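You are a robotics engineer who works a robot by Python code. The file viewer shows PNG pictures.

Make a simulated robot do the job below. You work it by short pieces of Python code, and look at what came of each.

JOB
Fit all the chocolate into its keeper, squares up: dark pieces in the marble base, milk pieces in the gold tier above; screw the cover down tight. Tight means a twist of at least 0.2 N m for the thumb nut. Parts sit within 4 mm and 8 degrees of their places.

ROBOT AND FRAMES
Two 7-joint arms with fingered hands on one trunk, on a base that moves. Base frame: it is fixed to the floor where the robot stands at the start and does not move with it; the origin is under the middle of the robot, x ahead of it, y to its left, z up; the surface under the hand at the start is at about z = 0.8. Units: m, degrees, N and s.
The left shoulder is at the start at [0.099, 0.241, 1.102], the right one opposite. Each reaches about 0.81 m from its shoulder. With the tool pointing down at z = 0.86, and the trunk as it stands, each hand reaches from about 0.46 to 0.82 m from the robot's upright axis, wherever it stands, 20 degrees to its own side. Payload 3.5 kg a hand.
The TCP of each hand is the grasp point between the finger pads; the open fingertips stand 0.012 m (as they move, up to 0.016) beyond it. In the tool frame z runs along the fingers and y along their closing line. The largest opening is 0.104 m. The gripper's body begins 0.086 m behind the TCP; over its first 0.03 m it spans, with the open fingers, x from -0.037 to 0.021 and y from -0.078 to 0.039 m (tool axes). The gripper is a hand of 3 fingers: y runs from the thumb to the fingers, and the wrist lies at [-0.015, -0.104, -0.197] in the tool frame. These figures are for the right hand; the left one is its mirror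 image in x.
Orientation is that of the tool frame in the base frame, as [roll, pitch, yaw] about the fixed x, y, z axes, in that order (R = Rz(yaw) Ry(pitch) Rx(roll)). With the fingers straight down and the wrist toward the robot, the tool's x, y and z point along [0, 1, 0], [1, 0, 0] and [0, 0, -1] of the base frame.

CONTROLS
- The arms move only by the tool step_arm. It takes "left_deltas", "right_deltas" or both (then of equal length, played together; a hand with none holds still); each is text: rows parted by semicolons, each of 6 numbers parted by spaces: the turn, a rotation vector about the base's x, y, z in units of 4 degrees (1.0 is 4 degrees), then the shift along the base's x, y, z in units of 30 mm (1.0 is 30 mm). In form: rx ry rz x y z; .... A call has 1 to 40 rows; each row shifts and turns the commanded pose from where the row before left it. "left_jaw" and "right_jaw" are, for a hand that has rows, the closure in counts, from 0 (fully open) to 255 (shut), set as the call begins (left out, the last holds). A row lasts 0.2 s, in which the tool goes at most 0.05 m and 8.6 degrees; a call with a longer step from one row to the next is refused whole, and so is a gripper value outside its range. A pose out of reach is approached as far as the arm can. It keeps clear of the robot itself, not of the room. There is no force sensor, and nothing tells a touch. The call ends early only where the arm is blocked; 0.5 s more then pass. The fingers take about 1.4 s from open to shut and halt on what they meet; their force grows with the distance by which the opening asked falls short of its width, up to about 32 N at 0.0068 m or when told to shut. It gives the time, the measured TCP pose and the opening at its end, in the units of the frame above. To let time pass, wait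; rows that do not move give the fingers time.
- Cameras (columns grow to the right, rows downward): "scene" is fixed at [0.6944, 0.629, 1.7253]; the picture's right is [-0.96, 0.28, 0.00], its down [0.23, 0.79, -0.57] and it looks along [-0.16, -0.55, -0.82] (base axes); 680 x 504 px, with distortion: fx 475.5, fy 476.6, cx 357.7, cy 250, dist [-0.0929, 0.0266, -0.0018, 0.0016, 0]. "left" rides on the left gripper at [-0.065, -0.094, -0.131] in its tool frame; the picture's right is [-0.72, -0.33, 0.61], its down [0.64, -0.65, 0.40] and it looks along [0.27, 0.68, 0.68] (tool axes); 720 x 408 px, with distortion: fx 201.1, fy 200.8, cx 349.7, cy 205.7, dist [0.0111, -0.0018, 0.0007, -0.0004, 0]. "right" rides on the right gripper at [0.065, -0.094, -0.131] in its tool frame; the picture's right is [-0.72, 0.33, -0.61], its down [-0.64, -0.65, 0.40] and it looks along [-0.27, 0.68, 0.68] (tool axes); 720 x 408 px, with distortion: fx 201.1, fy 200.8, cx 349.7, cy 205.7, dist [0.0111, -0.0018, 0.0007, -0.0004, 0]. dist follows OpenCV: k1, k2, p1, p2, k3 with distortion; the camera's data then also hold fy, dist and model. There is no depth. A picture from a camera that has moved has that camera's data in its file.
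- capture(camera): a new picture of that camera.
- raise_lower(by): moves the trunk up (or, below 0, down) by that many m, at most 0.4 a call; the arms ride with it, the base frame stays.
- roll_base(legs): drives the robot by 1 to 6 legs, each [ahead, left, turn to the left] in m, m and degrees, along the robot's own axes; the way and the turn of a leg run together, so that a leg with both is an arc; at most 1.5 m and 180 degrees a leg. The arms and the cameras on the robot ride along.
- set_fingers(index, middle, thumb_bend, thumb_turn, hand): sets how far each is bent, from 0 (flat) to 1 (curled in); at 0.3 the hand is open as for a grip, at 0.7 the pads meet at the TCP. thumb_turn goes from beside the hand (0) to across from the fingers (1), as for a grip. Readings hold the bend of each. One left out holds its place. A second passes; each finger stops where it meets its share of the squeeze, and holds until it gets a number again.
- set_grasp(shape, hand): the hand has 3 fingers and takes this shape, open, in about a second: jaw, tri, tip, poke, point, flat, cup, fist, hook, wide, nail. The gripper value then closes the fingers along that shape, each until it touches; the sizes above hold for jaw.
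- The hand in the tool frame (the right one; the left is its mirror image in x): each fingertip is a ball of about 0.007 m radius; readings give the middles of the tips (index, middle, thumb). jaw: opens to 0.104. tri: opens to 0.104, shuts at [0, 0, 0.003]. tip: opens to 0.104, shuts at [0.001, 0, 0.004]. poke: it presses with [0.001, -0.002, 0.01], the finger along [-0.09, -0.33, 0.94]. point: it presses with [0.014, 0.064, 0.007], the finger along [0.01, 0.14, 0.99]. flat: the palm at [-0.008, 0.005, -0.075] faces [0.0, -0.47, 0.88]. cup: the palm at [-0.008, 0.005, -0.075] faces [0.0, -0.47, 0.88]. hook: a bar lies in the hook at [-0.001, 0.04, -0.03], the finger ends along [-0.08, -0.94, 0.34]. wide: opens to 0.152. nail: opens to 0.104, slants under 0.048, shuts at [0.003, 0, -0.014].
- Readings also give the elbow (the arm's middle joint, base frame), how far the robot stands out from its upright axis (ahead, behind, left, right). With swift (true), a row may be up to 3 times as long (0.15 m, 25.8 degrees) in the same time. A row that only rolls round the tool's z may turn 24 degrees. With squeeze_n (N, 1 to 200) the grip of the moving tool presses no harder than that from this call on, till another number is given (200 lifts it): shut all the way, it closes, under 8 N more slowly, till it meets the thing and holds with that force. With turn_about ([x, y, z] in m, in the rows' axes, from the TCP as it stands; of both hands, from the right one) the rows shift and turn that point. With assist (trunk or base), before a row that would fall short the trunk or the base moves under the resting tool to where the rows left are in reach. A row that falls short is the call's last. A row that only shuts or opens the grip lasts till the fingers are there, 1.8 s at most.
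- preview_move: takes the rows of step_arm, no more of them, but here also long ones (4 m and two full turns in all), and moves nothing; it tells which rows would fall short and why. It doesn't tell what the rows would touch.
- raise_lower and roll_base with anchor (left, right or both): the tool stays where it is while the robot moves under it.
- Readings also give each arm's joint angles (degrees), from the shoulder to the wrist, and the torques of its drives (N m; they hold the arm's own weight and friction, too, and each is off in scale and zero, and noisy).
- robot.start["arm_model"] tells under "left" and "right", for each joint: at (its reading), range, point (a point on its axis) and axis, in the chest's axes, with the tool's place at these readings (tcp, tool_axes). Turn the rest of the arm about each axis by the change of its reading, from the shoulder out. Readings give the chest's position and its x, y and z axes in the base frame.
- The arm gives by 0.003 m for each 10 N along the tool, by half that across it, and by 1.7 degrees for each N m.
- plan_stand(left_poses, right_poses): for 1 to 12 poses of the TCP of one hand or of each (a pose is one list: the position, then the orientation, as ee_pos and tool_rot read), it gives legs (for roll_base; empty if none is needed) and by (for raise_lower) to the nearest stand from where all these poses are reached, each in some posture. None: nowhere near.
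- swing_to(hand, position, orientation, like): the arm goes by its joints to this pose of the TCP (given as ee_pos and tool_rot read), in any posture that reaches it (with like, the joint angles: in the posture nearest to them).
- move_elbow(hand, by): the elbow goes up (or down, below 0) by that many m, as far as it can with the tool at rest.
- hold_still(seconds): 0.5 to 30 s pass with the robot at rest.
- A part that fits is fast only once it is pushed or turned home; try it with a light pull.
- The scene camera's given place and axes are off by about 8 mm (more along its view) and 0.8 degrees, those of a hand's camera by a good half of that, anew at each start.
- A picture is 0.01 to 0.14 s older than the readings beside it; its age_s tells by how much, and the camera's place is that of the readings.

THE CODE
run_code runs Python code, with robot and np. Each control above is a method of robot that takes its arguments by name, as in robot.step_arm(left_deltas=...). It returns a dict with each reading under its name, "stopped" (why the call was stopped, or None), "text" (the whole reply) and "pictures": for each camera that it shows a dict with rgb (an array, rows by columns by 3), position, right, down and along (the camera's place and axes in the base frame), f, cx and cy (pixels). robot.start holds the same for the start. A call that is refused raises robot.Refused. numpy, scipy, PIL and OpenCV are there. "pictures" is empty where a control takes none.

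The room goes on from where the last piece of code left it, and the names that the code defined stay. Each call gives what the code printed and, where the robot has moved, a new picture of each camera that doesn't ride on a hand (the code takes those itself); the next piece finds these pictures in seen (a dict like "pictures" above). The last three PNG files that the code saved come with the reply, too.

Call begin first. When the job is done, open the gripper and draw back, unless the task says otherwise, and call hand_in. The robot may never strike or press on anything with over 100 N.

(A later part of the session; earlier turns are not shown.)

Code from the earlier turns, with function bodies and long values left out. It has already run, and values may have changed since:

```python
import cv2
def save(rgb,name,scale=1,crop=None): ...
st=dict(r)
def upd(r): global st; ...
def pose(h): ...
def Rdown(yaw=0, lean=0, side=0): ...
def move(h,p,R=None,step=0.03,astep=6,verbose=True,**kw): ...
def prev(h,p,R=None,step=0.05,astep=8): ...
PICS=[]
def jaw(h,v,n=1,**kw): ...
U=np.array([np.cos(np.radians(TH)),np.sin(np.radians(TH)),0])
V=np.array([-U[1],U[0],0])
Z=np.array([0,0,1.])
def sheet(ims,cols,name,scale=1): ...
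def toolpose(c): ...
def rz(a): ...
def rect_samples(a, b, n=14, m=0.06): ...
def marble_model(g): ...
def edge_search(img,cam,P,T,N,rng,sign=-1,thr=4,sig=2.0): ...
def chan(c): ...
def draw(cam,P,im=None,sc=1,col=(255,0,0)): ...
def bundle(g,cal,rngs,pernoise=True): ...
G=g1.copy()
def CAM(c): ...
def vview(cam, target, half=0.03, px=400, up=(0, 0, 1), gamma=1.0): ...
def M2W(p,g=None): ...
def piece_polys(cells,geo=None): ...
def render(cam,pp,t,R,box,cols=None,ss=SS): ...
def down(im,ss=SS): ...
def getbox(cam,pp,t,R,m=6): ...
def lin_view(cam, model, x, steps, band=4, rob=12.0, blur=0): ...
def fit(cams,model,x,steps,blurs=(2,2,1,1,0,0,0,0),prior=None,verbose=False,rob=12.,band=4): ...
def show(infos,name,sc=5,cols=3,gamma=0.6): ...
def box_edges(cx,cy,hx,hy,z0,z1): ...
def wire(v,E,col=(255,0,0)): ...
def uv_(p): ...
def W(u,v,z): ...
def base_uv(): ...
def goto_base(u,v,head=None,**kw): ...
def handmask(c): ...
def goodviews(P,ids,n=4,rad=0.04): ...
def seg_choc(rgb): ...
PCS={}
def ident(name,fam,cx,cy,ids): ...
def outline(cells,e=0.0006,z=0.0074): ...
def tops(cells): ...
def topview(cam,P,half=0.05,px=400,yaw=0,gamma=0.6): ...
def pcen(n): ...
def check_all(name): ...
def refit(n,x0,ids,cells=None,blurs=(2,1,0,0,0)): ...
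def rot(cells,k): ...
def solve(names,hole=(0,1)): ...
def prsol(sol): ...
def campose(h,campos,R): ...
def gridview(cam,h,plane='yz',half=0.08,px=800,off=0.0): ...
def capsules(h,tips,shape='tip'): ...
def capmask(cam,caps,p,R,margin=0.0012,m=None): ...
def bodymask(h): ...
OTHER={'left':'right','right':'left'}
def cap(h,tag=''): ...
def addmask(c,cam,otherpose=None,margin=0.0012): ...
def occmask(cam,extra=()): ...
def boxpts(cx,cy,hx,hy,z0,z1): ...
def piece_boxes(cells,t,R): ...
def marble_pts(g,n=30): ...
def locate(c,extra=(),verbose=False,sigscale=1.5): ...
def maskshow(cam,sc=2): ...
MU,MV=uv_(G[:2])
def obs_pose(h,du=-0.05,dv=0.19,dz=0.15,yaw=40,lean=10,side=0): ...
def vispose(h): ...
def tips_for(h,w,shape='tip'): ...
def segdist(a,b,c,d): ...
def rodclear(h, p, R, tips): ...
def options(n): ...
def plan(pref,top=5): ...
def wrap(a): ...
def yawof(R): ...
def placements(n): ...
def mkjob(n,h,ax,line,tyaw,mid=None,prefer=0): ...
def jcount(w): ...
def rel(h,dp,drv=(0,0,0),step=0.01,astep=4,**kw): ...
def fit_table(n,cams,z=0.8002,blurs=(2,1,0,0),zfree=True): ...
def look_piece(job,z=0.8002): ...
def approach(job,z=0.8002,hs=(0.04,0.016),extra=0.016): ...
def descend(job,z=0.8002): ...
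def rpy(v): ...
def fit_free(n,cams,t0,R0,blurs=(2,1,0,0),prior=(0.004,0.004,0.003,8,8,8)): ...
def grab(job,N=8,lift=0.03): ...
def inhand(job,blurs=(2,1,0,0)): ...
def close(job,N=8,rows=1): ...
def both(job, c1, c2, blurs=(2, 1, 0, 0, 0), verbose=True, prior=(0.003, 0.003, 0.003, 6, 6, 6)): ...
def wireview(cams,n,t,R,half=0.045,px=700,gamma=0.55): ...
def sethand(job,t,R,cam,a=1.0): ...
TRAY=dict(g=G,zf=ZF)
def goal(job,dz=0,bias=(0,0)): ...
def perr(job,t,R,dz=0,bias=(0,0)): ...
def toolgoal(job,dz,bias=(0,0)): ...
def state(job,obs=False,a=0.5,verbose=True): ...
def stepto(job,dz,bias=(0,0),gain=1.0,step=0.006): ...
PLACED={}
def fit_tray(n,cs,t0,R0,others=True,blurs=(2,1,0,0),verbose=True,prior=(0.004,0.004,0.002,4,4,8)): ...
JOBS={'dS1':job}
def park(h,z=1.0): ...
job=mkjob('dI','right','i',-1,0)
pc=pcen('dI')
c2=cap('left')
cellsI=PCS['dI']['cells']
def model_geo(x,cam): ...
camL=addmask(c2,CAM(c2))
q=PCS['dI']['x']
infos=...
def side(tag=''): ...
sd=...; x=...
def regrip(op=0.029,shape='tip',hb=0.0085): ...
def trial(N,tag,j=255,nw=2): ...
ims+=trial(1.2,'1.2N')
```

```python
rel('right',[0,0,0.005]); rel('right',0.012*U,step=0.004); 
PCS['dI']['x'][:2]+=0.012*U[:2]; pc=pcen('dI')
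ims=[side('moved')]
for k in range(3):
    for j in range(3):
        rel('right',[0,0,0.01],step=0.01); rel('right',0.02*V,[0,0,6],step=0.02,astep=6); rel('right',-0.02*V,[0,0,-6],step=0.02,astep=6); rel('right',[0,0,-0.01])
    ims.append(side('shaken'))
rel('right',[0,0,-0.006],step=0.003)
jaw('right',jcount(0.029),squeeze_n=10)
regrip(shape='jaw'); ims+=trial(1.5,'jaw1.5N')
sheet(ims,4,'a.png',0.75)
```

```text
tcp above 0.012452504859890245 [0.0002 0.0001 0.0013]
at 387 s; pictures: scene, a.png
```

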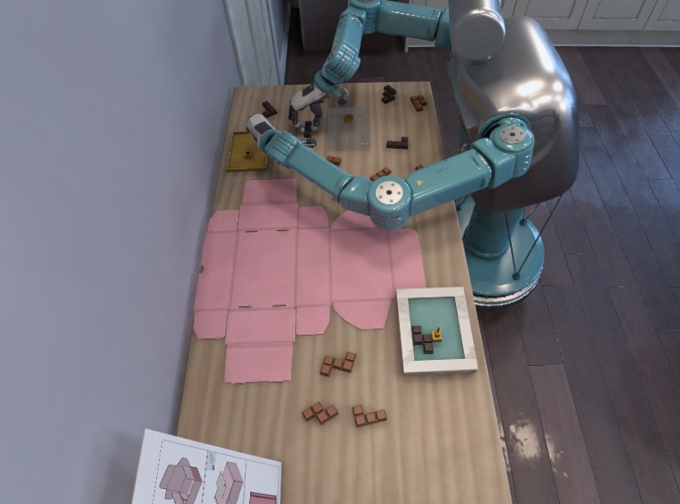

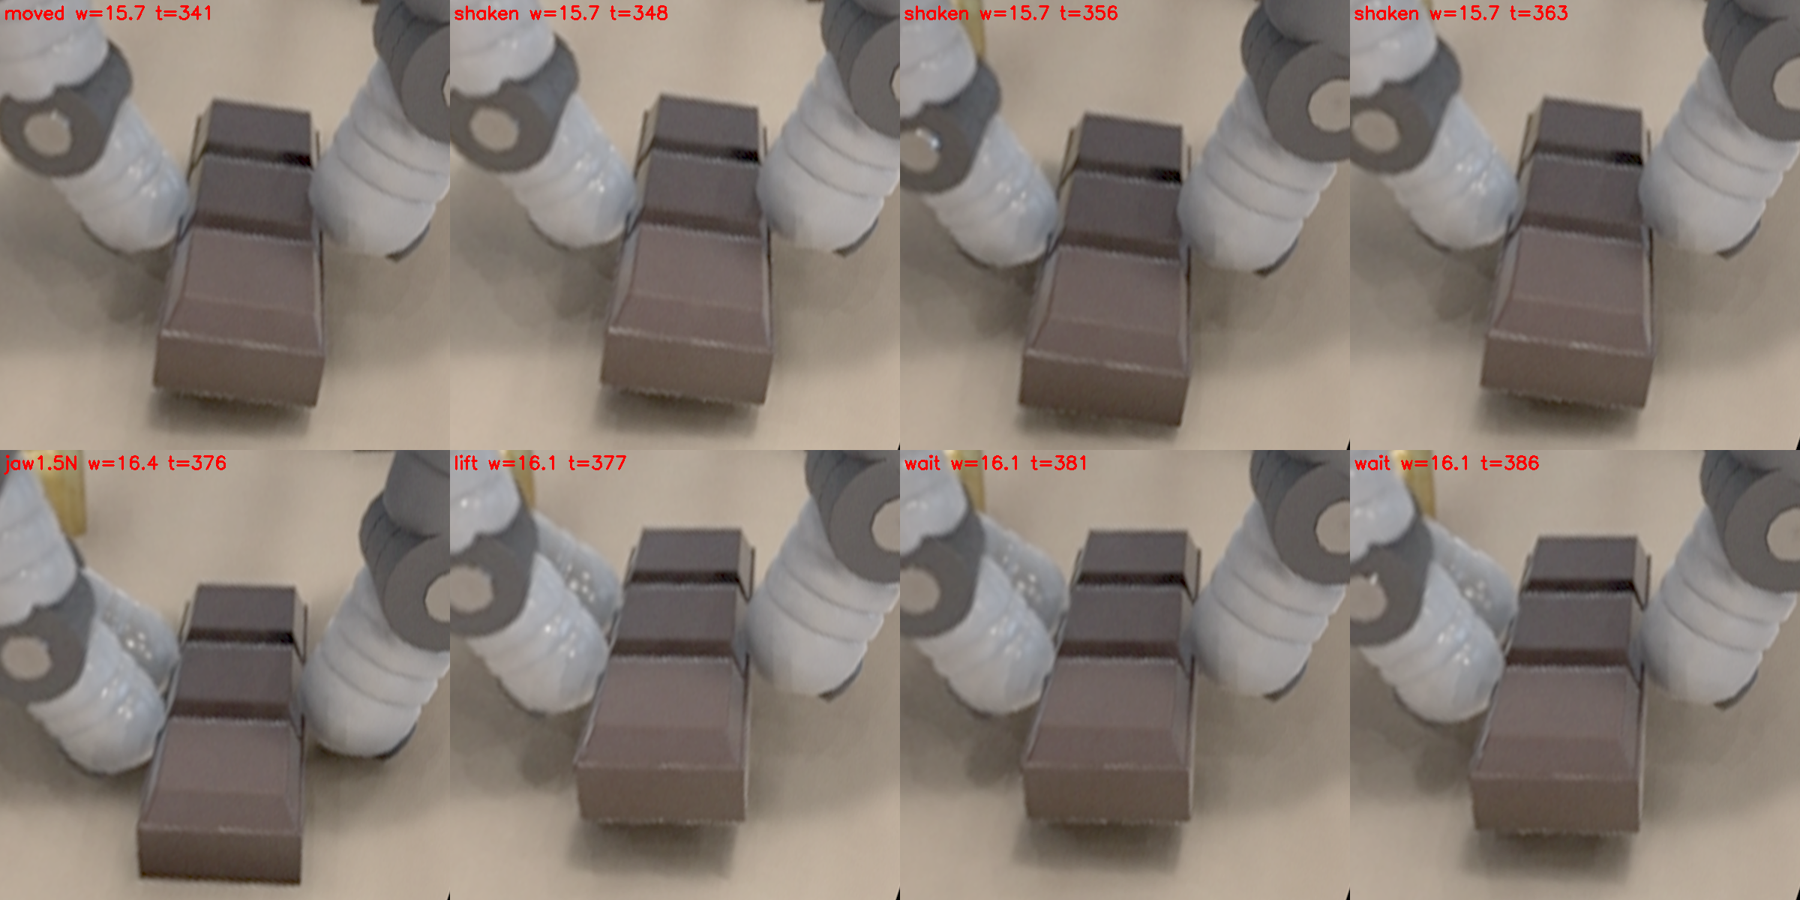

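```python
jaw('right',jcount(0.029),squeeze_n=10)
regrip(shape='tip',hb=0.012); ims=trial(1.2,'high1.2N')
jaw('right',jcount(0.029),squeeze_n=10)
regrip(shape='tip',hb=0.0105); ims+=trial(1.0,'mid1.0N')
sheet(ims,4,'a.png',0.75)
```

```text
tcp above 0.014571332423070404 [0.     0.0006 0.0027]
tcp above 0.01364948811636646 [ 0.0003 -0.0001  0.0022]
at 427 s; pictures: scene, a.png
```

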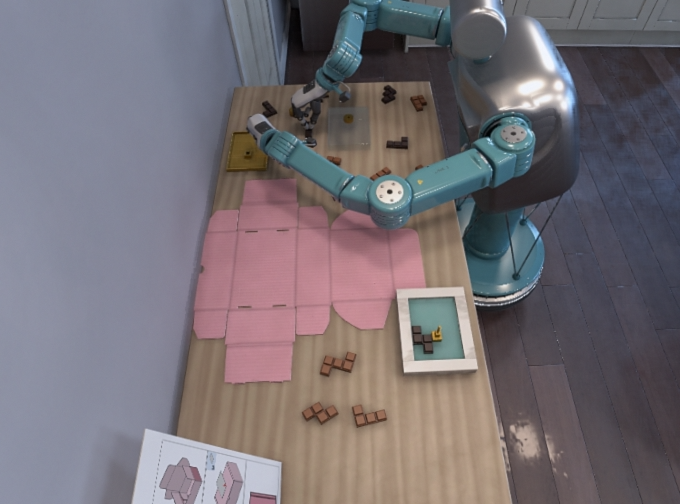

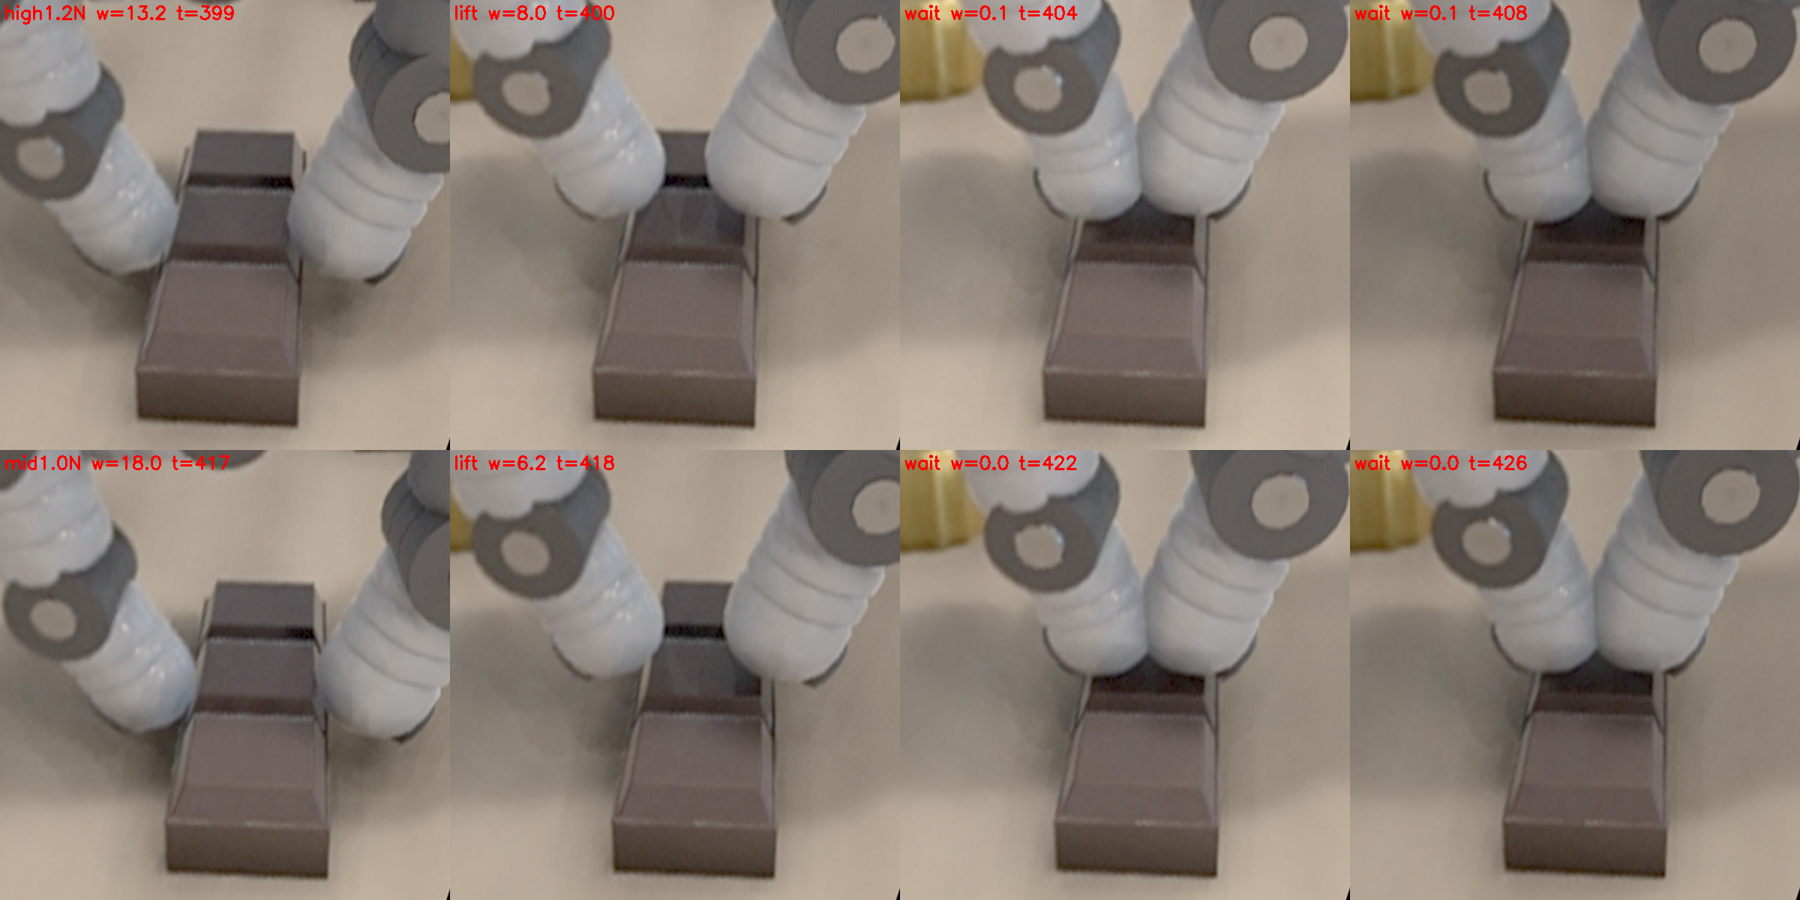

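```python
rel('right',[0,0,0.09],step=0.015)
rel('left',[0,0,0.10],step=0.02); park('left')
o=upd(robot.raise_lower(by=0.128,anchor='both')); print(st['trunk travel left (down, up)'],st['right_ee_pos'],st['left_ee_pos'])
def settle_width(h,nmax=8):
    w=st[h+'_width']
    for k in range(nmax):
        upd(robot.hold_still(seconds=0.6)); w2=st[h+'_width']
        if abs(w2-w)<0.00025: break
        w=w2
    return w2
def pick(job,N=1.3,z=0.8002,press=0.0108):
    h=job['h']; job['hb']=0.012; job['z']=z
    for it in range(4):
        dp,dr,x,sd,rms=look_piece(job,z)
        if rms>12 or np.linalg.norm(dp[:2])>0.006: raise RuntimeError('bad fit %s %s'%(rms,dp))
        if it>0 and abs(dp[:2]).max()<0.001 and abs(dp[2])<0.0015 and abs(dr[2])<1.2: break
        if it<3: rel(h,dp*(1 if it==0 else 0.8),dr*0.8,step=0.006)
    cam=job['cam']; above=0.5*((cam['tcp'][2]-x[2])+(cam['tcp'][2]-z)); print('pre: err',np.round(dp*1e3,1),np.round(dr,1),'above %.1f'%(above*1e3))
    rel(h,[0,0,press-above],step=0.002)
    dp,dr,x,sd,rms=look_piece(job,z); cam=job['cam']; above=0.5*((cam['tcp'][2]-x[2])+(cam['tcp'][2]-z))
    if above>0.0127:
        rel(h,[0,0,-0.001]); dp,dr,x,sd,rms=look_piece(job,z); cam=job['cam']
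    print('down: above %.1f'%((cam['tcp'][2]-x[2])*1e3),np.round(dp*1e3,1))
    jaw(h,255,squeeze_n=N); w=settle_width(h)
    dp,dr,x,sd,rms=look_piece(job,z); cam=job['cam']
    job['th']=cam['R'].T@(x[:3]-cam['tcp']); job['Rh']=cam['R'].T@rz(x[3])
    rel(h,[0,0,0.009],step=0.003); w1=st[h+'_width']
    for k in range(3): rel(h,[0,0,0.003]); rel(h,[0,0,-0.002])
    w2=st[h+'_width']; job['w0']=w2
    print('widths %.1f %.1f %.1f (piece %.1f)'%(w*1e3,w1*1e3,w2*1e3,job['w']*1e3+0.8))
    c=cap(h,'inhand'); cam=addmask(c,CAM(c)); job['c0']=c
    t,R,x,sd,infos=fit_free(job['n'],[cam],cam['tcp']+cam['R']@job['th'],cam['R']@job['Rh'],(2,1,1,0,0),prior=(0.0003,0.0003,0.0003,3,3,3))
    job['info']=infos[0]; print('in hand change',np.round(x[:3]*1e3,1),np.round(x[3:],1),'rms %.1f'%infos[0]['rms'])
    sethand(job,t,R,cam)
    ok=w2>job['w']-0.0036 and abs(w2-w1)<0.0006
    print('OK' if ok else 'DOUBTFUL'); return ok
job=mkjob('dI','right','i',-1,0)
approach(job,extra=0.012); ok=pick(job)
c=cap('right'); save(c['rgb'],'a.png',2); show([job['info']],'b.png',sc=5,cols=1)
```

```text
[-0.2, 0.554] [0.5459, -0.3901, 0.9054] [0.5497, -0.102, 0.9999]
piece [ 0.5392 -0.4096  0.7999 75.0911] rms 4.5 to go [ -1.8  -1.1 -70.3] [-0.1 -0.1  0.2]
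piece [ 0.5406 -0.4105  0.7997 75.4053] rms 4.5 to go [ -0.7  -0.9 -40.2] [0.  0.3 0.2]
pre: err [-0.   0.4 -0.5] [0.5 0.1 0.4] above 16.0
down: above 10.7 [-0.4  0.8  4.6]
widths 12.9 13.4 13.4 (piece 18.8)
in hand change [-0.2 -0.2 -0.1] [0.8 0.3 0.6] rms 4.9
DOUBTFUL
at 447 s; pictures: scene, a.png, b.png
```

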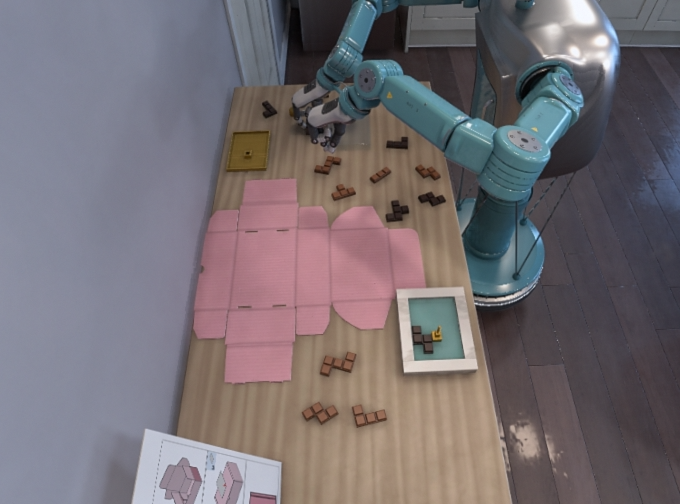

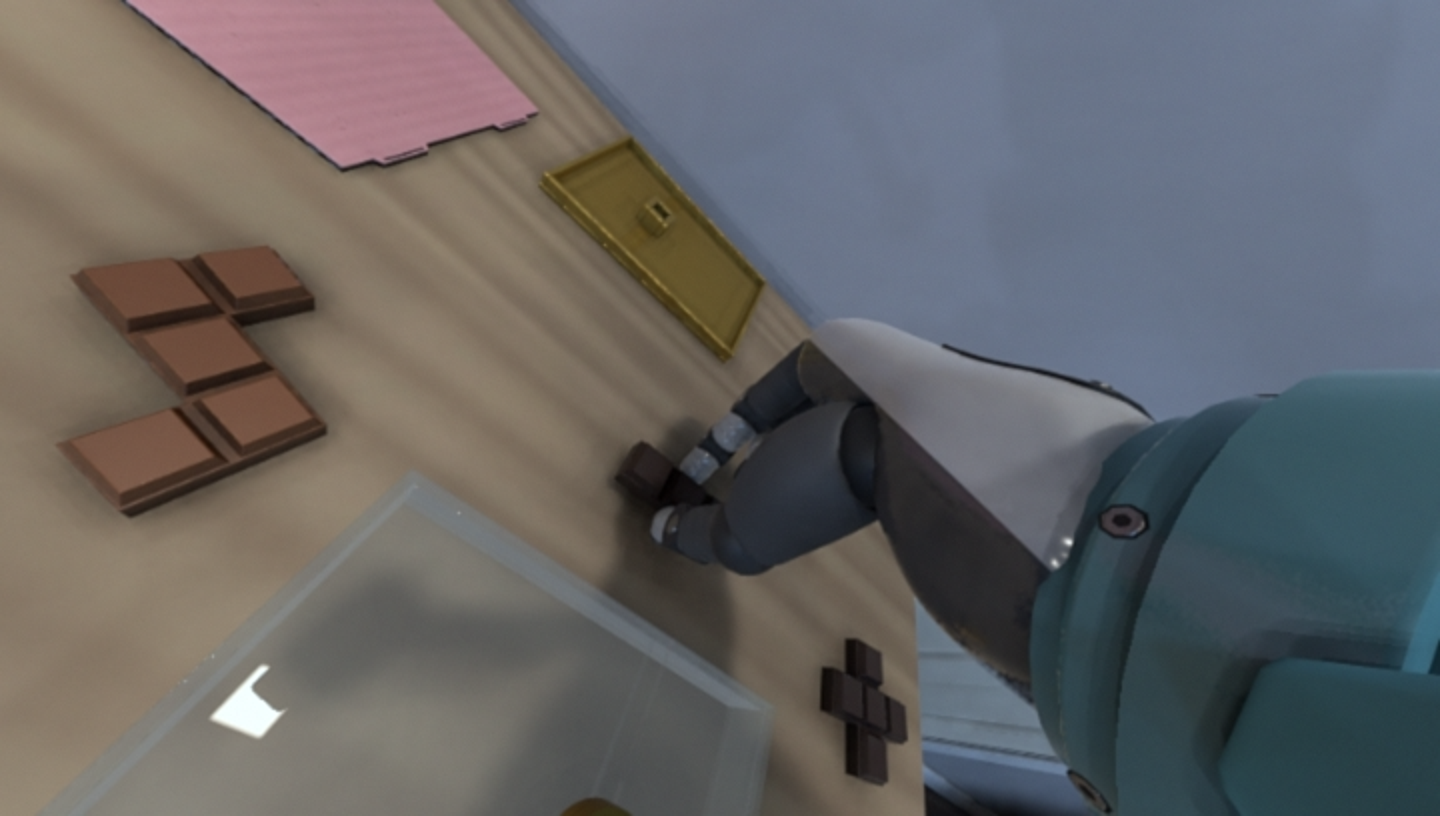

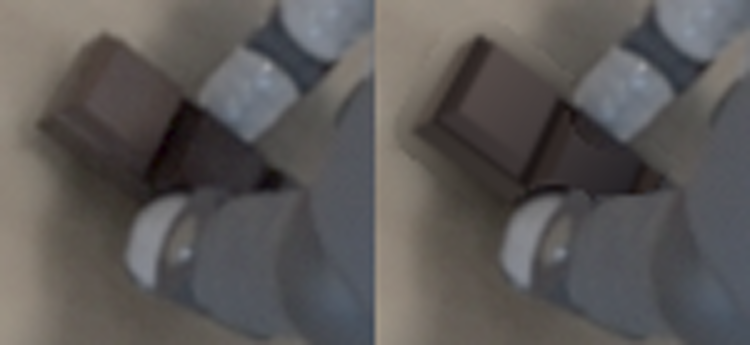

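```python
def slip(job,c=None):
    h=job['h']; c=c or cap(h,'slip'); cam=addmask(c,CAM(c))
    t,R,x,sd,infos=fit_free(job['n'],[cam],cam['tcp']+cam['R']@job['th'],cam['R']@job['Rh'],(1,1,0,0),prior=(0.0003,0.0003,0.0003,2,2,2))
    print('slip',np.round(x[:3]*1e3,1),np.round(x[3:],1),'rms %.1f'%infos[0]['rms'],'w %.1f'%(st[h+'_width']*1e3)); return c
for k in range(2):
    for j in range(3):
        rel('right',[0,0,0.005],step=0.01); rel('right',0.015*V,[0,0,5],step=0.02,astep=6); rel('right',-0.015*V,[0,0,-5],step=0.02,astep=6); rel('right',[0,0,-0.005])
    c=slip(job)
def owncrop(c): 
    x0=270 if c['cam']=='right' else 300
    a=np.asarray(c['rgb'])[195:300,x0:x0+130]; return cv2.resize((255*(a/255.)**0.55).astype(np.uint8),None,fx=5,fy=5,interpolation=cv2.INTER_CUBIC)
sheet([owncrop(job['c0']),owncrop(c)],2,'a.png')
```

```text
slip [0.  0.  0.2] [-0.  -6.1 -0. ] rms 5.2 w 13.6
slip [-0.3 -0.   0.2] [ 1.1 -0.4 -0.6] rms 5.1 w 15.5
at 462 s; pictures: scene, a.png
```

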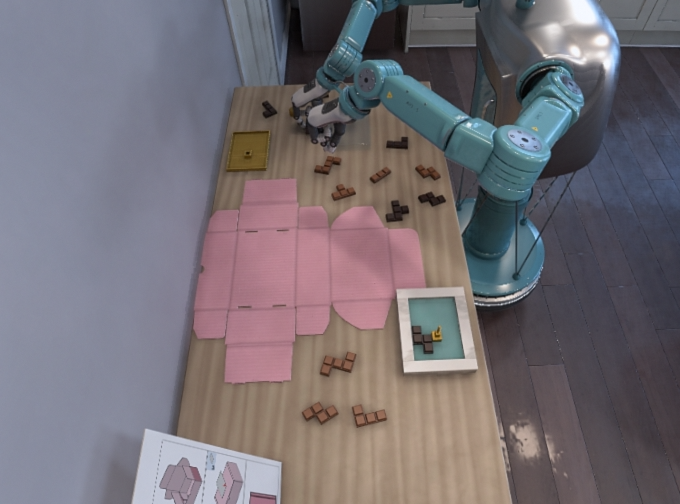

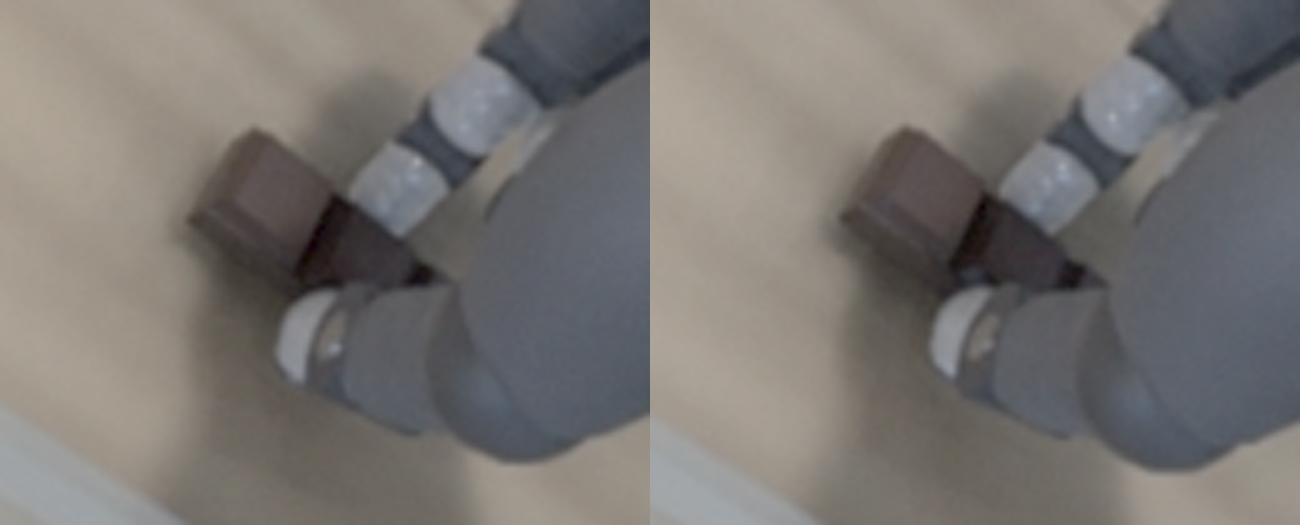

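```python
def lin_local(cam,model,x,steps,rob=10.):
    pp,t,R=model(x,cam); box=getbox(cam,pp,t,R,7)
    if box is None: return None
    x0,y0,x1,y1=box; L=render(cam,pp,t,R,box)
    I=np.asarray(cam['rgb'][y0:y1,x0:x1],np.float32)
    cov=np.stack([down((L==k+1).astype(np.uint8)) for k in range(10)],-1); al=cov.sum(-1)
    dt=cv2.distanceTransform((al<0.5).astype(np.uint8),cv2.DIST_L2,5)
    free=~cam['mask'][y0:y1,x0:x1] if 'mask' in cam else np.ones(al.shape,bool)
    O=((dt>=1.9)&free).astype(np.float32)
    num=cv2.GaussianBlur(I*O[...,None],(0,0),1.1)+1e-3*cv2.GaussianBlur(I*O[...,None],(0,0),4); den=cv2.GaussianBlur(O,(0,0),1.1)+1e-3*cv2.GaussianBlur(O,(0,0),4)
    bg=num/(den[...,None]+1e-12)
    m=(dt<1.9)&free&((den>0.01)|(al>0.97))
    if m.sum()<60 or (al[m]>0.5).sum()<40: return None
    yy,xx=np.mgrid[0:y1-y0,0:x1-x0]; xx=xx/(x1-x0)*2-1; yy=yy/(y1-y0)*2-1
    A=np.concatenate([cov,np.stack([al*xx,al*yy,al*xx*xx,al*yy*yy,al*xx*yy],-1)],-1)[m]; b=(I-(1-al)[...,None]*bg)[m]
    mean=np.median(I[m&(al>0.9)],0) if (m&(al>0.9)).any() else np.array([60,45,45.])
    Pm=np.eye(A.shape[1])*0.5; Pb=np.zeros((A.shape[1],3)); Pb[:10]=0.5*mean
    con=np.abs(bg-mean).mean(-1); base=(1/(1+(0.12*con*4*al*(1-al)/5)**2+(0.08*con*(1-al)/5)**2))[m]; w=base.copy()
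    for it in range(4):
        Aw=A*w[:,None]; co=np.linalg.solve(Aw.T@A+Pm,Aw.T@b+Pb); r=b-A@co
        w=base/(1+base*(r*r).mean(1)/rob**2)
    cols=[tuple(float(v) for v in np.clip(np.round(co[k]),0,255))+(255.,) for k in range(10)]
    def img(xx_):
        pp,t,R=model(xx_,cam); o=down(render(cam,pp,t,R,box,cols))
        return (o[...,:3]+(1-o[...,3:]/255)*bg)[m]
    J=[]
    for k,s in enumerate(steps):
        d=np.zeros(len(x)); d[k]=s; J.append((img(x+d)-img(x-d))/2)
    Aw=A*w[:,None]; Ni=np.linalg.inv(Aw.T@A+Pm)
    J=np.array([j-A@(Ni@(Aw.T@j)) for j in J]); sw=np.sqrt(w)[:,None]
    pred=I.copy(); pred[m]=A@co+((1-al)[...,None]*bg)[m]
    return (J*sw).reshape(len(x),-1).T,(r*sw).ravel(),dict(box=box,I=I,pred=pred,m=m,rms=float(np.sqrt((w*(r*r).mean(1)).sum()/len(w))),co=co)
def fit(cams,model,x,steps,blurs=(2,2,1,1,0,0,0,0),prior=None,verbose=False,rob=12.,band=4):
    x=np.array(x,float); steps=np.array(steps,float); xp=x.copy(); pd_=None
    for bl in blurs:
        H=np.zeros((len(x),len(x))); gq=np.zeros(len(x)); infos=[]
        loc=bl<0; bl=max(bl,0); sc=1+bl
        for cam in cams:
            o=lin_local(cam,model,x,steps) if loc else lin_view(cam,model,x,steps*sc,band=band+int(1.5*bl),blur=bl,rob=rob*(1+bl))
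            if o is None: infos.append(None); continue
            J,r,info=o; s2=(max(info['rms'],2)**2)*12*(1+bl*bl)
            H+=J.T@J/s2; gq+=J.T@r/s2; infos.append(info)
        if prior is not None:
            wq=(steps*sc/np.array(prior))**2; H+=np.diag(wq); gq+=wq*(xp-x)/np.where(steps>0,steps*sc,1)
        H+=np.eye(len(x))*1e-3
        d=np.linalg.solve(H,gq)
        if loc:
            d*=1.5
            if pd_ is not None and d@pd_>0.7*np.linalg.norm(d)*np.linalg.norm(pd_): d+=0.4*pd_
            pd_=d.copy()
        d*=min(1,4/max(abs(d).max(),1e-9))
        x=x+d*steps*sc
        if verbose: print(bl,x,[round(i['rms'],1) if i else None for i in infos])
        if loc and abs(d).max()<0.12: break
    sd=np.sqrt(np.diag(np.linalg.inv(H)))*steps*sc
    return x,sd,infos
LOC=(-1,)*12
t,R,cams,infos=fit_tray('dS1',[PICS[127],PICS[128]],*PLACED['dS1'],blurs=LOC)
e,a=perr(JOBS['dS1'],t,R); print(np.round(e*1e3,1),np.round(a,1),[i['rms'] for i in infos]); PLACED['dS1']=(t,R)
sheet(wireview(cams,'dS1',t,R),2,'a.png'); show(infos,'b.png',sc=4,cols=1)
p,_=pose('right'); move('right',[p[0],p[1],0.865],None,step=0.01,verbose=False)
goto_base(-0.17,0.22)
print(st['right_width'],uv_(pose('right')[0])); slip(job)
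```

```text
[-0.4  4.7 -0.4] [ 0.5 -1.1 -0.5] [3.450617148985378, 3.0797214087221283]
base [-0.1669  0.2068] -12.7
0.0155 [0.4501 0.1589]
slip [0.8 0.1 0.2] [ 1.1  2.  -0. ] rms 5.0 w 15.5
at 467 s; pictures: scene, a.png, b.png
```

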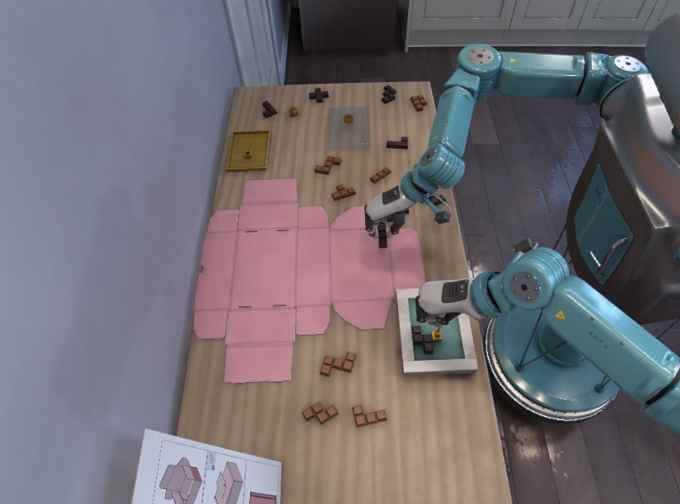

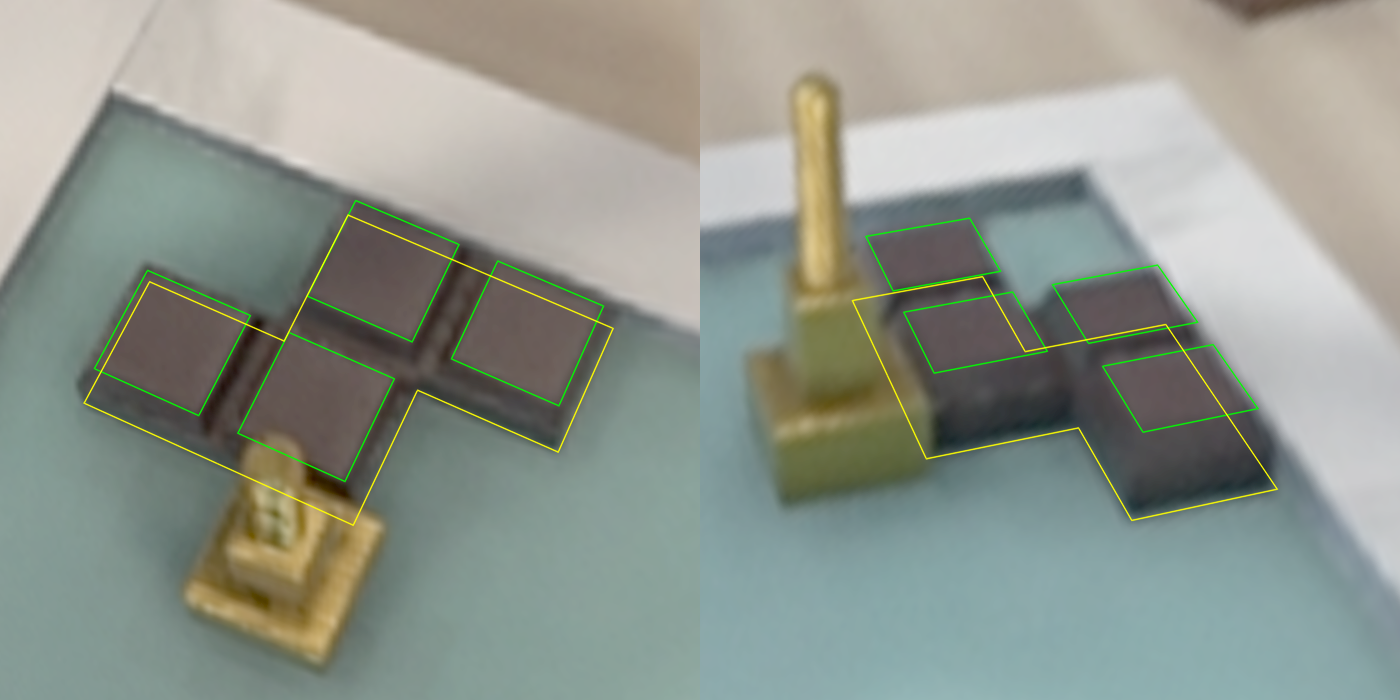

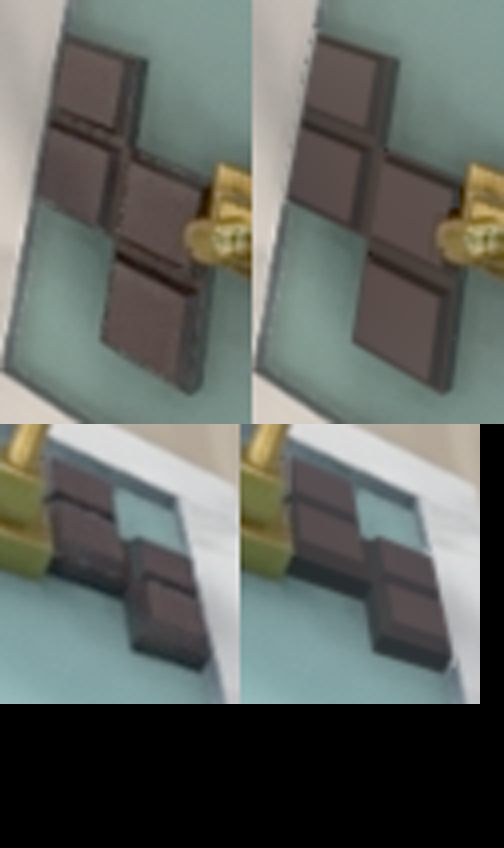

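```python
goto_base(-0.19,0.40)
def set_obs(h,**kw):
    p,R=obs_pose(h,**kw)
    t=prev(h,p+0.05*Z,R)
    if 'every row' not in t: raise RuntimeError(t)
    move(h,p+0.05*Z,R,verbose=False); move(h,p,R,verbose=False,step=0.015)
jaw('left',200,squeeze_n=10)
set_obs('left',du=-0.045,dv=0.19,dz=0.145,yaw=42,lean=12)
def placed_boxes(skip=None): return sum([piece_boxes(PCS[m]['cells'],*PLACED[m]) for m in PLACED if m!=skip],[])
def both(job,c1,c2,blurs=(1,1)+LOC,verbose=True,prior=(0.002,0.002,0.002,4,4,4)):
    cam=CAM(c1); t0=cam['tcp']+cam['R']@job['th']; R0=cam['R']@job['Rh']
    ex=piece_boxes(PCS[job['n']]['cells'],t0,R0)+placed_boxes(job['n'])
    locate(c1,ex,verbose); cam1=addmask(c1,CAM(c1)); cams=[cam1]
    if c2 is not None:
        locate(c2,ex,verbose); cams.append(addmask(c2,CAM(c2),(cam1['tcp'],cam1['R'])))
    for cm in cams: cm['mask']|=cv2.dilate(occmask(cm),np.ones((3,3),np.uint8))>0
    t0=cam1['tcp']+cam1['R']@job['th']; R0=cam1['R']@job['Rh']
    t,R,x,sd,infos=fit_free(job['n'],cams,t0,R0,blurs,prior)
    if verbose: print('change mm',np.round(x[:3]*1e3,1),'deg',np.round(x[3:],1),'sd',np.round(sd[:3]*1e3,2),np.round(sd[3:],2),'rms',[round(i['rms'],1) if i else None for i in infos])
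    return t,R,cams,infos
def state(job,obs=False,a=0.5,verbose=True,blurs=LOC):
    h=job['h']; c1=cap(h,'place'); job['c1']=c1
    if obs:
        c2=cap(OTHER[h],'place'); job['c2']=c2; t,R,cams,infos=both(job,c1,c2,blurs=blurs,verbose=False)
        e0,a0=perr(job,cams[0]['tcp']+cams[0]['R']@job['th'],cams[0]['R']@job['Rh']); e1,a1=perr(job,t,R)
        if verbose: print('  kept',np.round(e0*1e3,1),np.round(a0,1),' seen',np.round(e1*1e3,1),np.round(a1,1),'rms',[round(i['rms'],1) if i else None for i in infos],'w',st[h+'_width'],'loc',c1['loc'] and c1['loc']['n'],c2['loc'] and c2['loc']['n'])
        if a: sethand(job,t,R,cams[0],a)
        job['cams']=cams; job['infos']=infos; job['seen']=(t,R); cam=cams[0]
    else:
        cam=CAM(c1); locate(c1,piece_boxes(PCS[job['n']]['cells'],cam['tcp']+cam['R']@job['th'],cam['R']@job['Rh'])+placed_boxes(job['n'])); cam=CAM(c1)
    job['cam']=cam
    if st[h+'_width']<job['w']-0.009: raise RuntimeError('piece lost')
    return cam['tcp']+cam['R']@job['th'],cam['R']@job['Rh']
p,R=toolgoal(job,0.033,(0.02,-0.015)); print(uv_(p)-[MU,MV],p[2])
move('right',p,R,step=0.012)
state(job,True,a=1,blurs=(1,1)+LOC); state(job,True)
sheet(wireview(job['cams'],job['n'],*job['seen']),2,'a.png'); show(job['infos'],'b.png',sc=4,cols=2)
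```

```text
base [-0.1851  0.3958] -13.1
[-0.0192 -0.0344] 0.8650663553908506
right at [0.405  0.2564 0.8651] err mm [-0.3 -0.5  0. ] deg [-0.13  0.08  0.08]
  kept [ 20.  -15.3  32.5] [-0.1  0.1  0. ]  seen [ 20.3 -14.9  32.9] [-0.8  2.1 -0.5] rms [3.1, 3.8] w 0.0155 loc 167 195
  kept [ 20.3 -14.9  32.9] [-0.8  2.1 -0.5]  seen [ 20.4 -14.9  33. ] [-0.8  2.1 -0.5] rms [3.0, 4.0] w 0.0155 loc 167 195
at 475 s; pictures: scene, a.png, b.png
```

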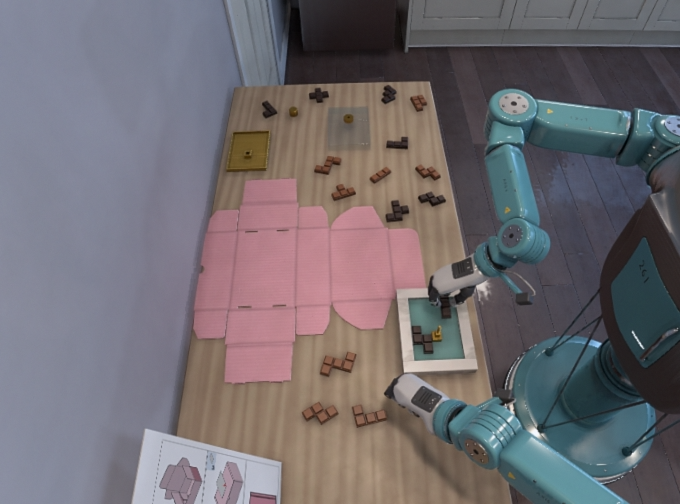

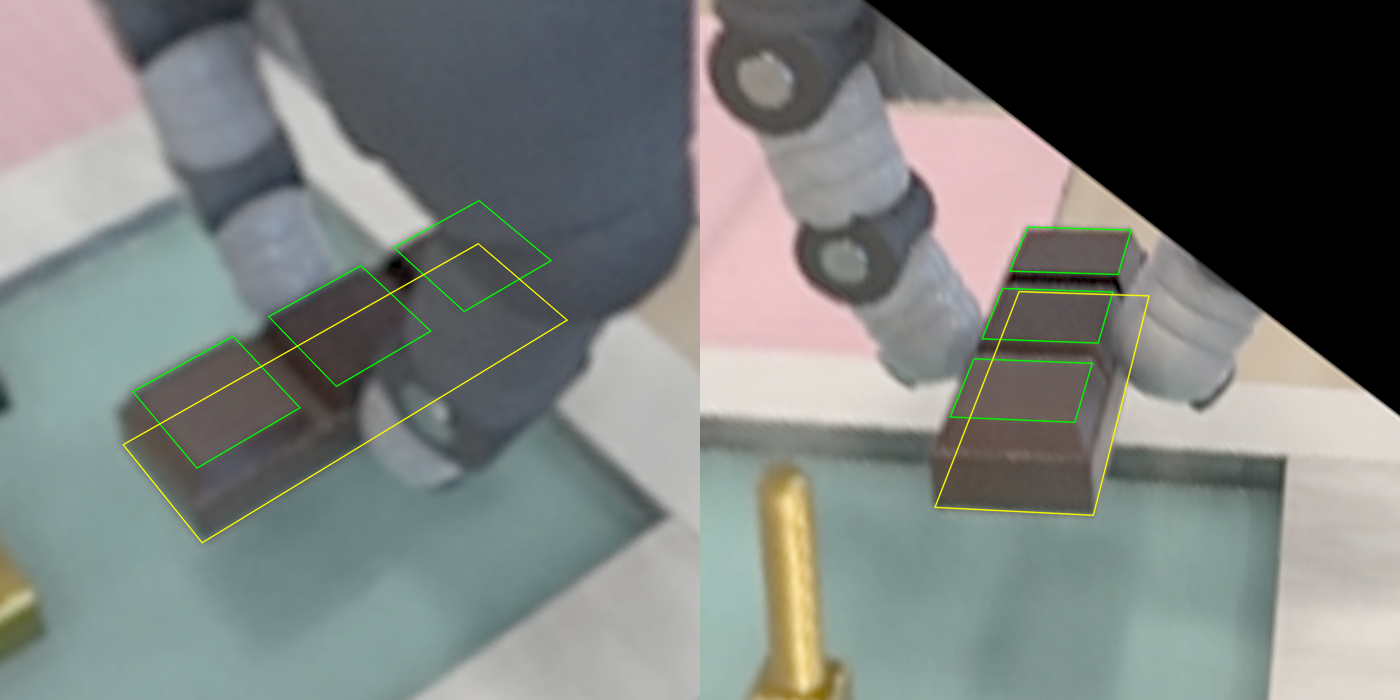

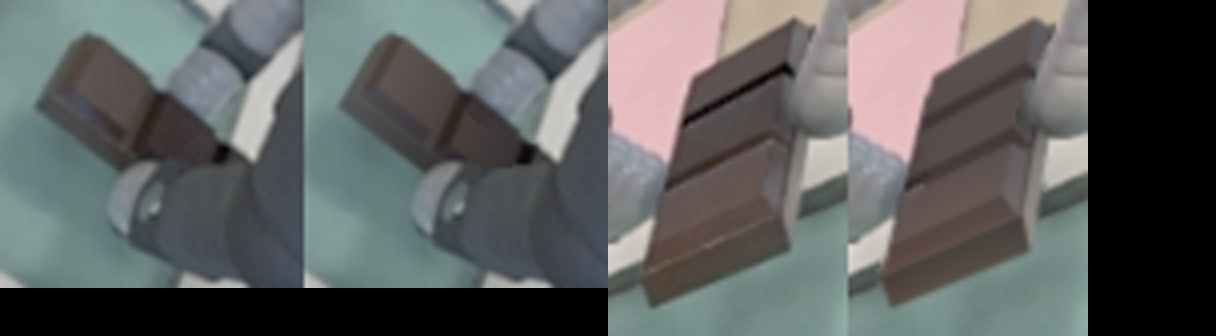

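```python
def cellerr(job,t,R,dz,bias):
    tg,Rg=goal(job,dz,bias); C=np.array([[i*0.02+a,j*0.02+b,0] for i,j in PCS[job['n']]['cells'] for a in(-.01,.01) for b in(-.01,.01)])
    d=((C@R.T+t)-(C@Rg.T+tg))@rz(TRAY['g'][3]); return np.abs(d[:,:2]).max(),d[:,2].min(),d[:,2].max()
def servo(job,dz,bias=(0,0),tol=0.0006,ztol=0.0009,nmax=14):
    for it in range(nmax):
        t,R=state(job); e,a=perr(job,t,R,dz,bias); m,z0,z1=cellerr(job,t,R,dz,bias)
        print('   servo',np.round(e*1e3,2),np.round(a,1),'max %.2f'%(m*1e3))
        if m<tol*(1+0.04*it) and abs(e[2])<ztol and abs(a[:2]).max()<1.2: return True
        if it<nmax-1: stepto(job,dz,bias,gain=1.0 if np.linalg.norm(e)>0.002 else 0.75,step=0.004)
    return False
def release(job,extra=0.009):
    h=job['h']; jaw(h,jcount(job['w']+extra)); upd(robot.hold_still(seconds=0.5))
    print('opened',st[h+'_width'])
def measure(n,cs,guess=None,show_=None):
    job=JOBS[n]; t0,R0=guess if guess is not None else PLACED.get(n,goal(job))
    t,R,cams,infos=fit_tray(n,cs,t0,R0,blurs=(2,2,1,1)+LOC)
    e,a=perr(job,t,R); print(n,'off mm',np.round(e*1e3,1),'deg',np.round(a,1),'rms',[round(i['rms'],1) if i else None for i in infos]); PLACED[n]=(t,R)
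    if show_: sheet(wireview(cams,n,t,R),len(cams),show_)
    return t,R
JOBS['dI']=job
bias=(0.0005,0)
stepto(job,0.016,bias,step=0.008); state(job,True)
stepto(job,0.010,bias); state(job,True)
ok=servo(job,0.0078,bias); state(job,True,a=0)
im0=wireview(job['cams'],job['n'],*job['seen'])
if ok:
    release(job); rel('right',[0,0,0.04],step=0.008)
    c1=cap('right'); c2=cap('left'); t,R=measure('dI',[c1,c2],goal(job,0,bias))
    sheet(im0+wireview([CAM(c1),CAM(c2)],'dI',t,R),2,'a.png',0.8)
```

```text
kept [ 1.  -1.3 16.7] [-0.1 -0.2 -0.1]  seen [ 0.9 -1.1 16.8] [ 0.1  0.3 -0.1] rms [3.0, 4.2] w 0.0155 loc 144 174
  kept [ 0.3 -1.4  9.6] [ 0.   0.  -0.1]  seen [ 0.2 -1.4  9.7] [-0.2  0.3 -0.2] rms [3.3, 4.3] w 0.0155 loc 135 176
   servo [-0.22 -1.42  1.86] [-0.1  0.1 -0.2] max 1.45
   servo [-0.35 -0.29  0.84] [-0.1  0.2 -0.1] max 0.42
  kept [ 0.2 -0.3  8.6] [-0.1  0.2 -0.1]  seen [ 0.2 -0.4  8.5] [-0.2  0.  -0.1] rms [3.5, 4.2] w 0.0155 loc 134 169
opened 0.0258
dI off mm [1.  0.1 0.3] deg [-1.2  0.2 -1. ] rms [4.7, 3.9]
at 481 s; pictures: scene, a.png
```

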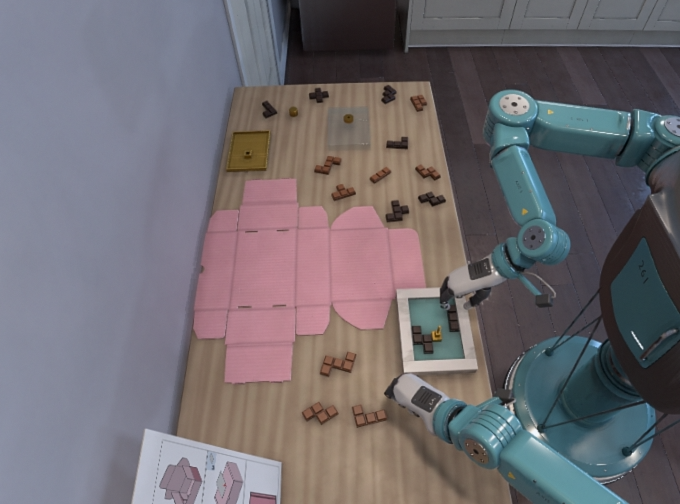

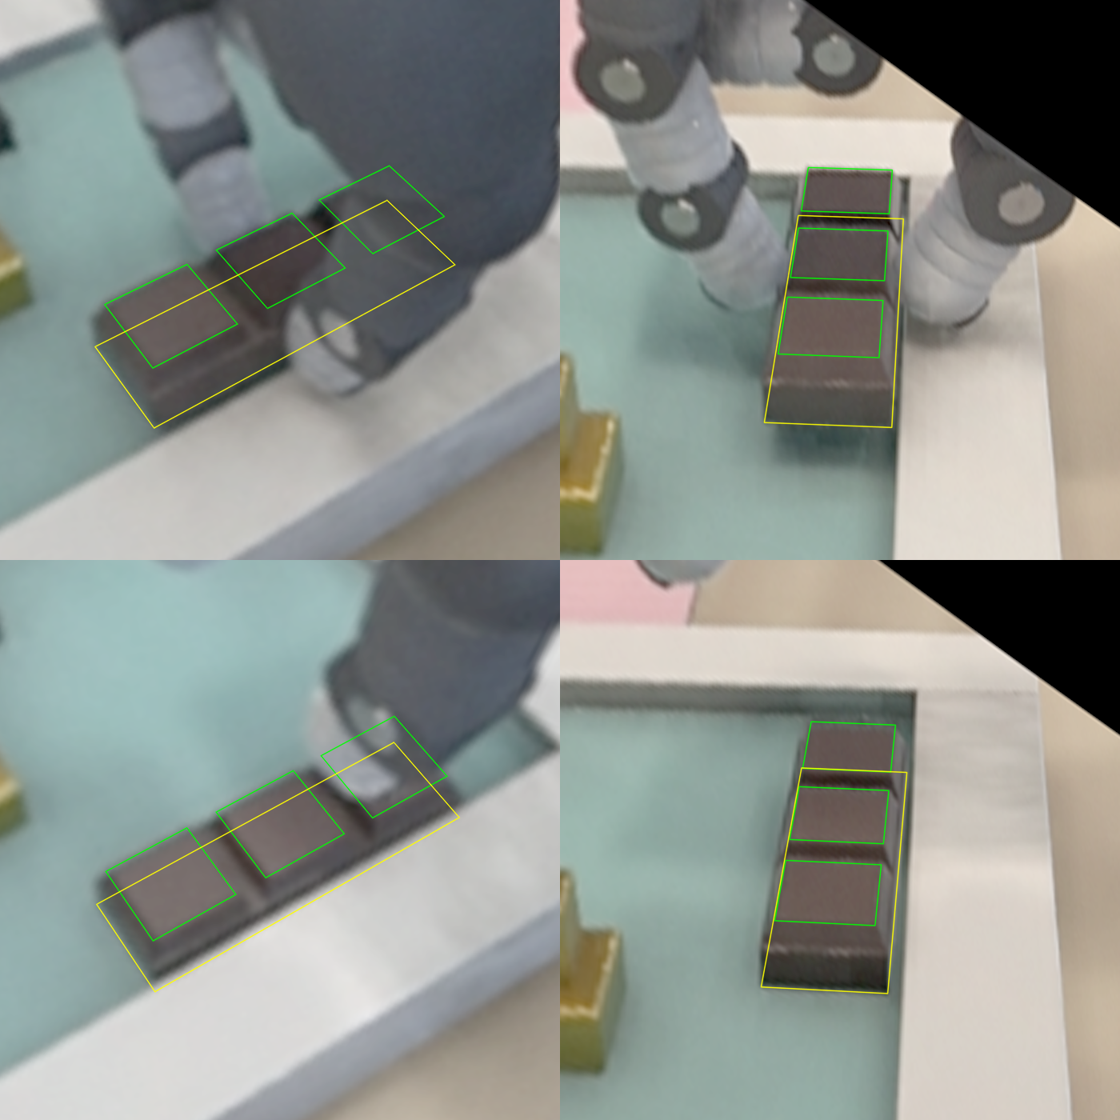

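```python
move('right',W(MU+0.02,MV-0.05,0.89),Rdown(G[3]),verbose=False)
o=upd(robot.set_grasp(shape='poke',hand='right')); print(o['right_fingertips'],o['right_bend'],o['right_width'])
move('right',W(MU+0.02,MV-0.05,0.85),Rdown(G[3]),verbose=False)
c1=cap('right'); c2=cap('left'); locate(c1,placed_boxes()); locate(c2,placed_boxes())
sheet([gridview(CAM(c2),'right'),owncrop(c1)],2,'a.png'); save(c1['rgb'],'b.png',2)
```

```text
[[0.0, 0.0134, 0.0065], [-0.0085, -0.0034, -0.0441], [0.0352, 0.0393, -0.0302]] [0.6, 0.92, 0.0, 0.09] 0.0
at 485 s; pictures: scene, a.png, b.png
```

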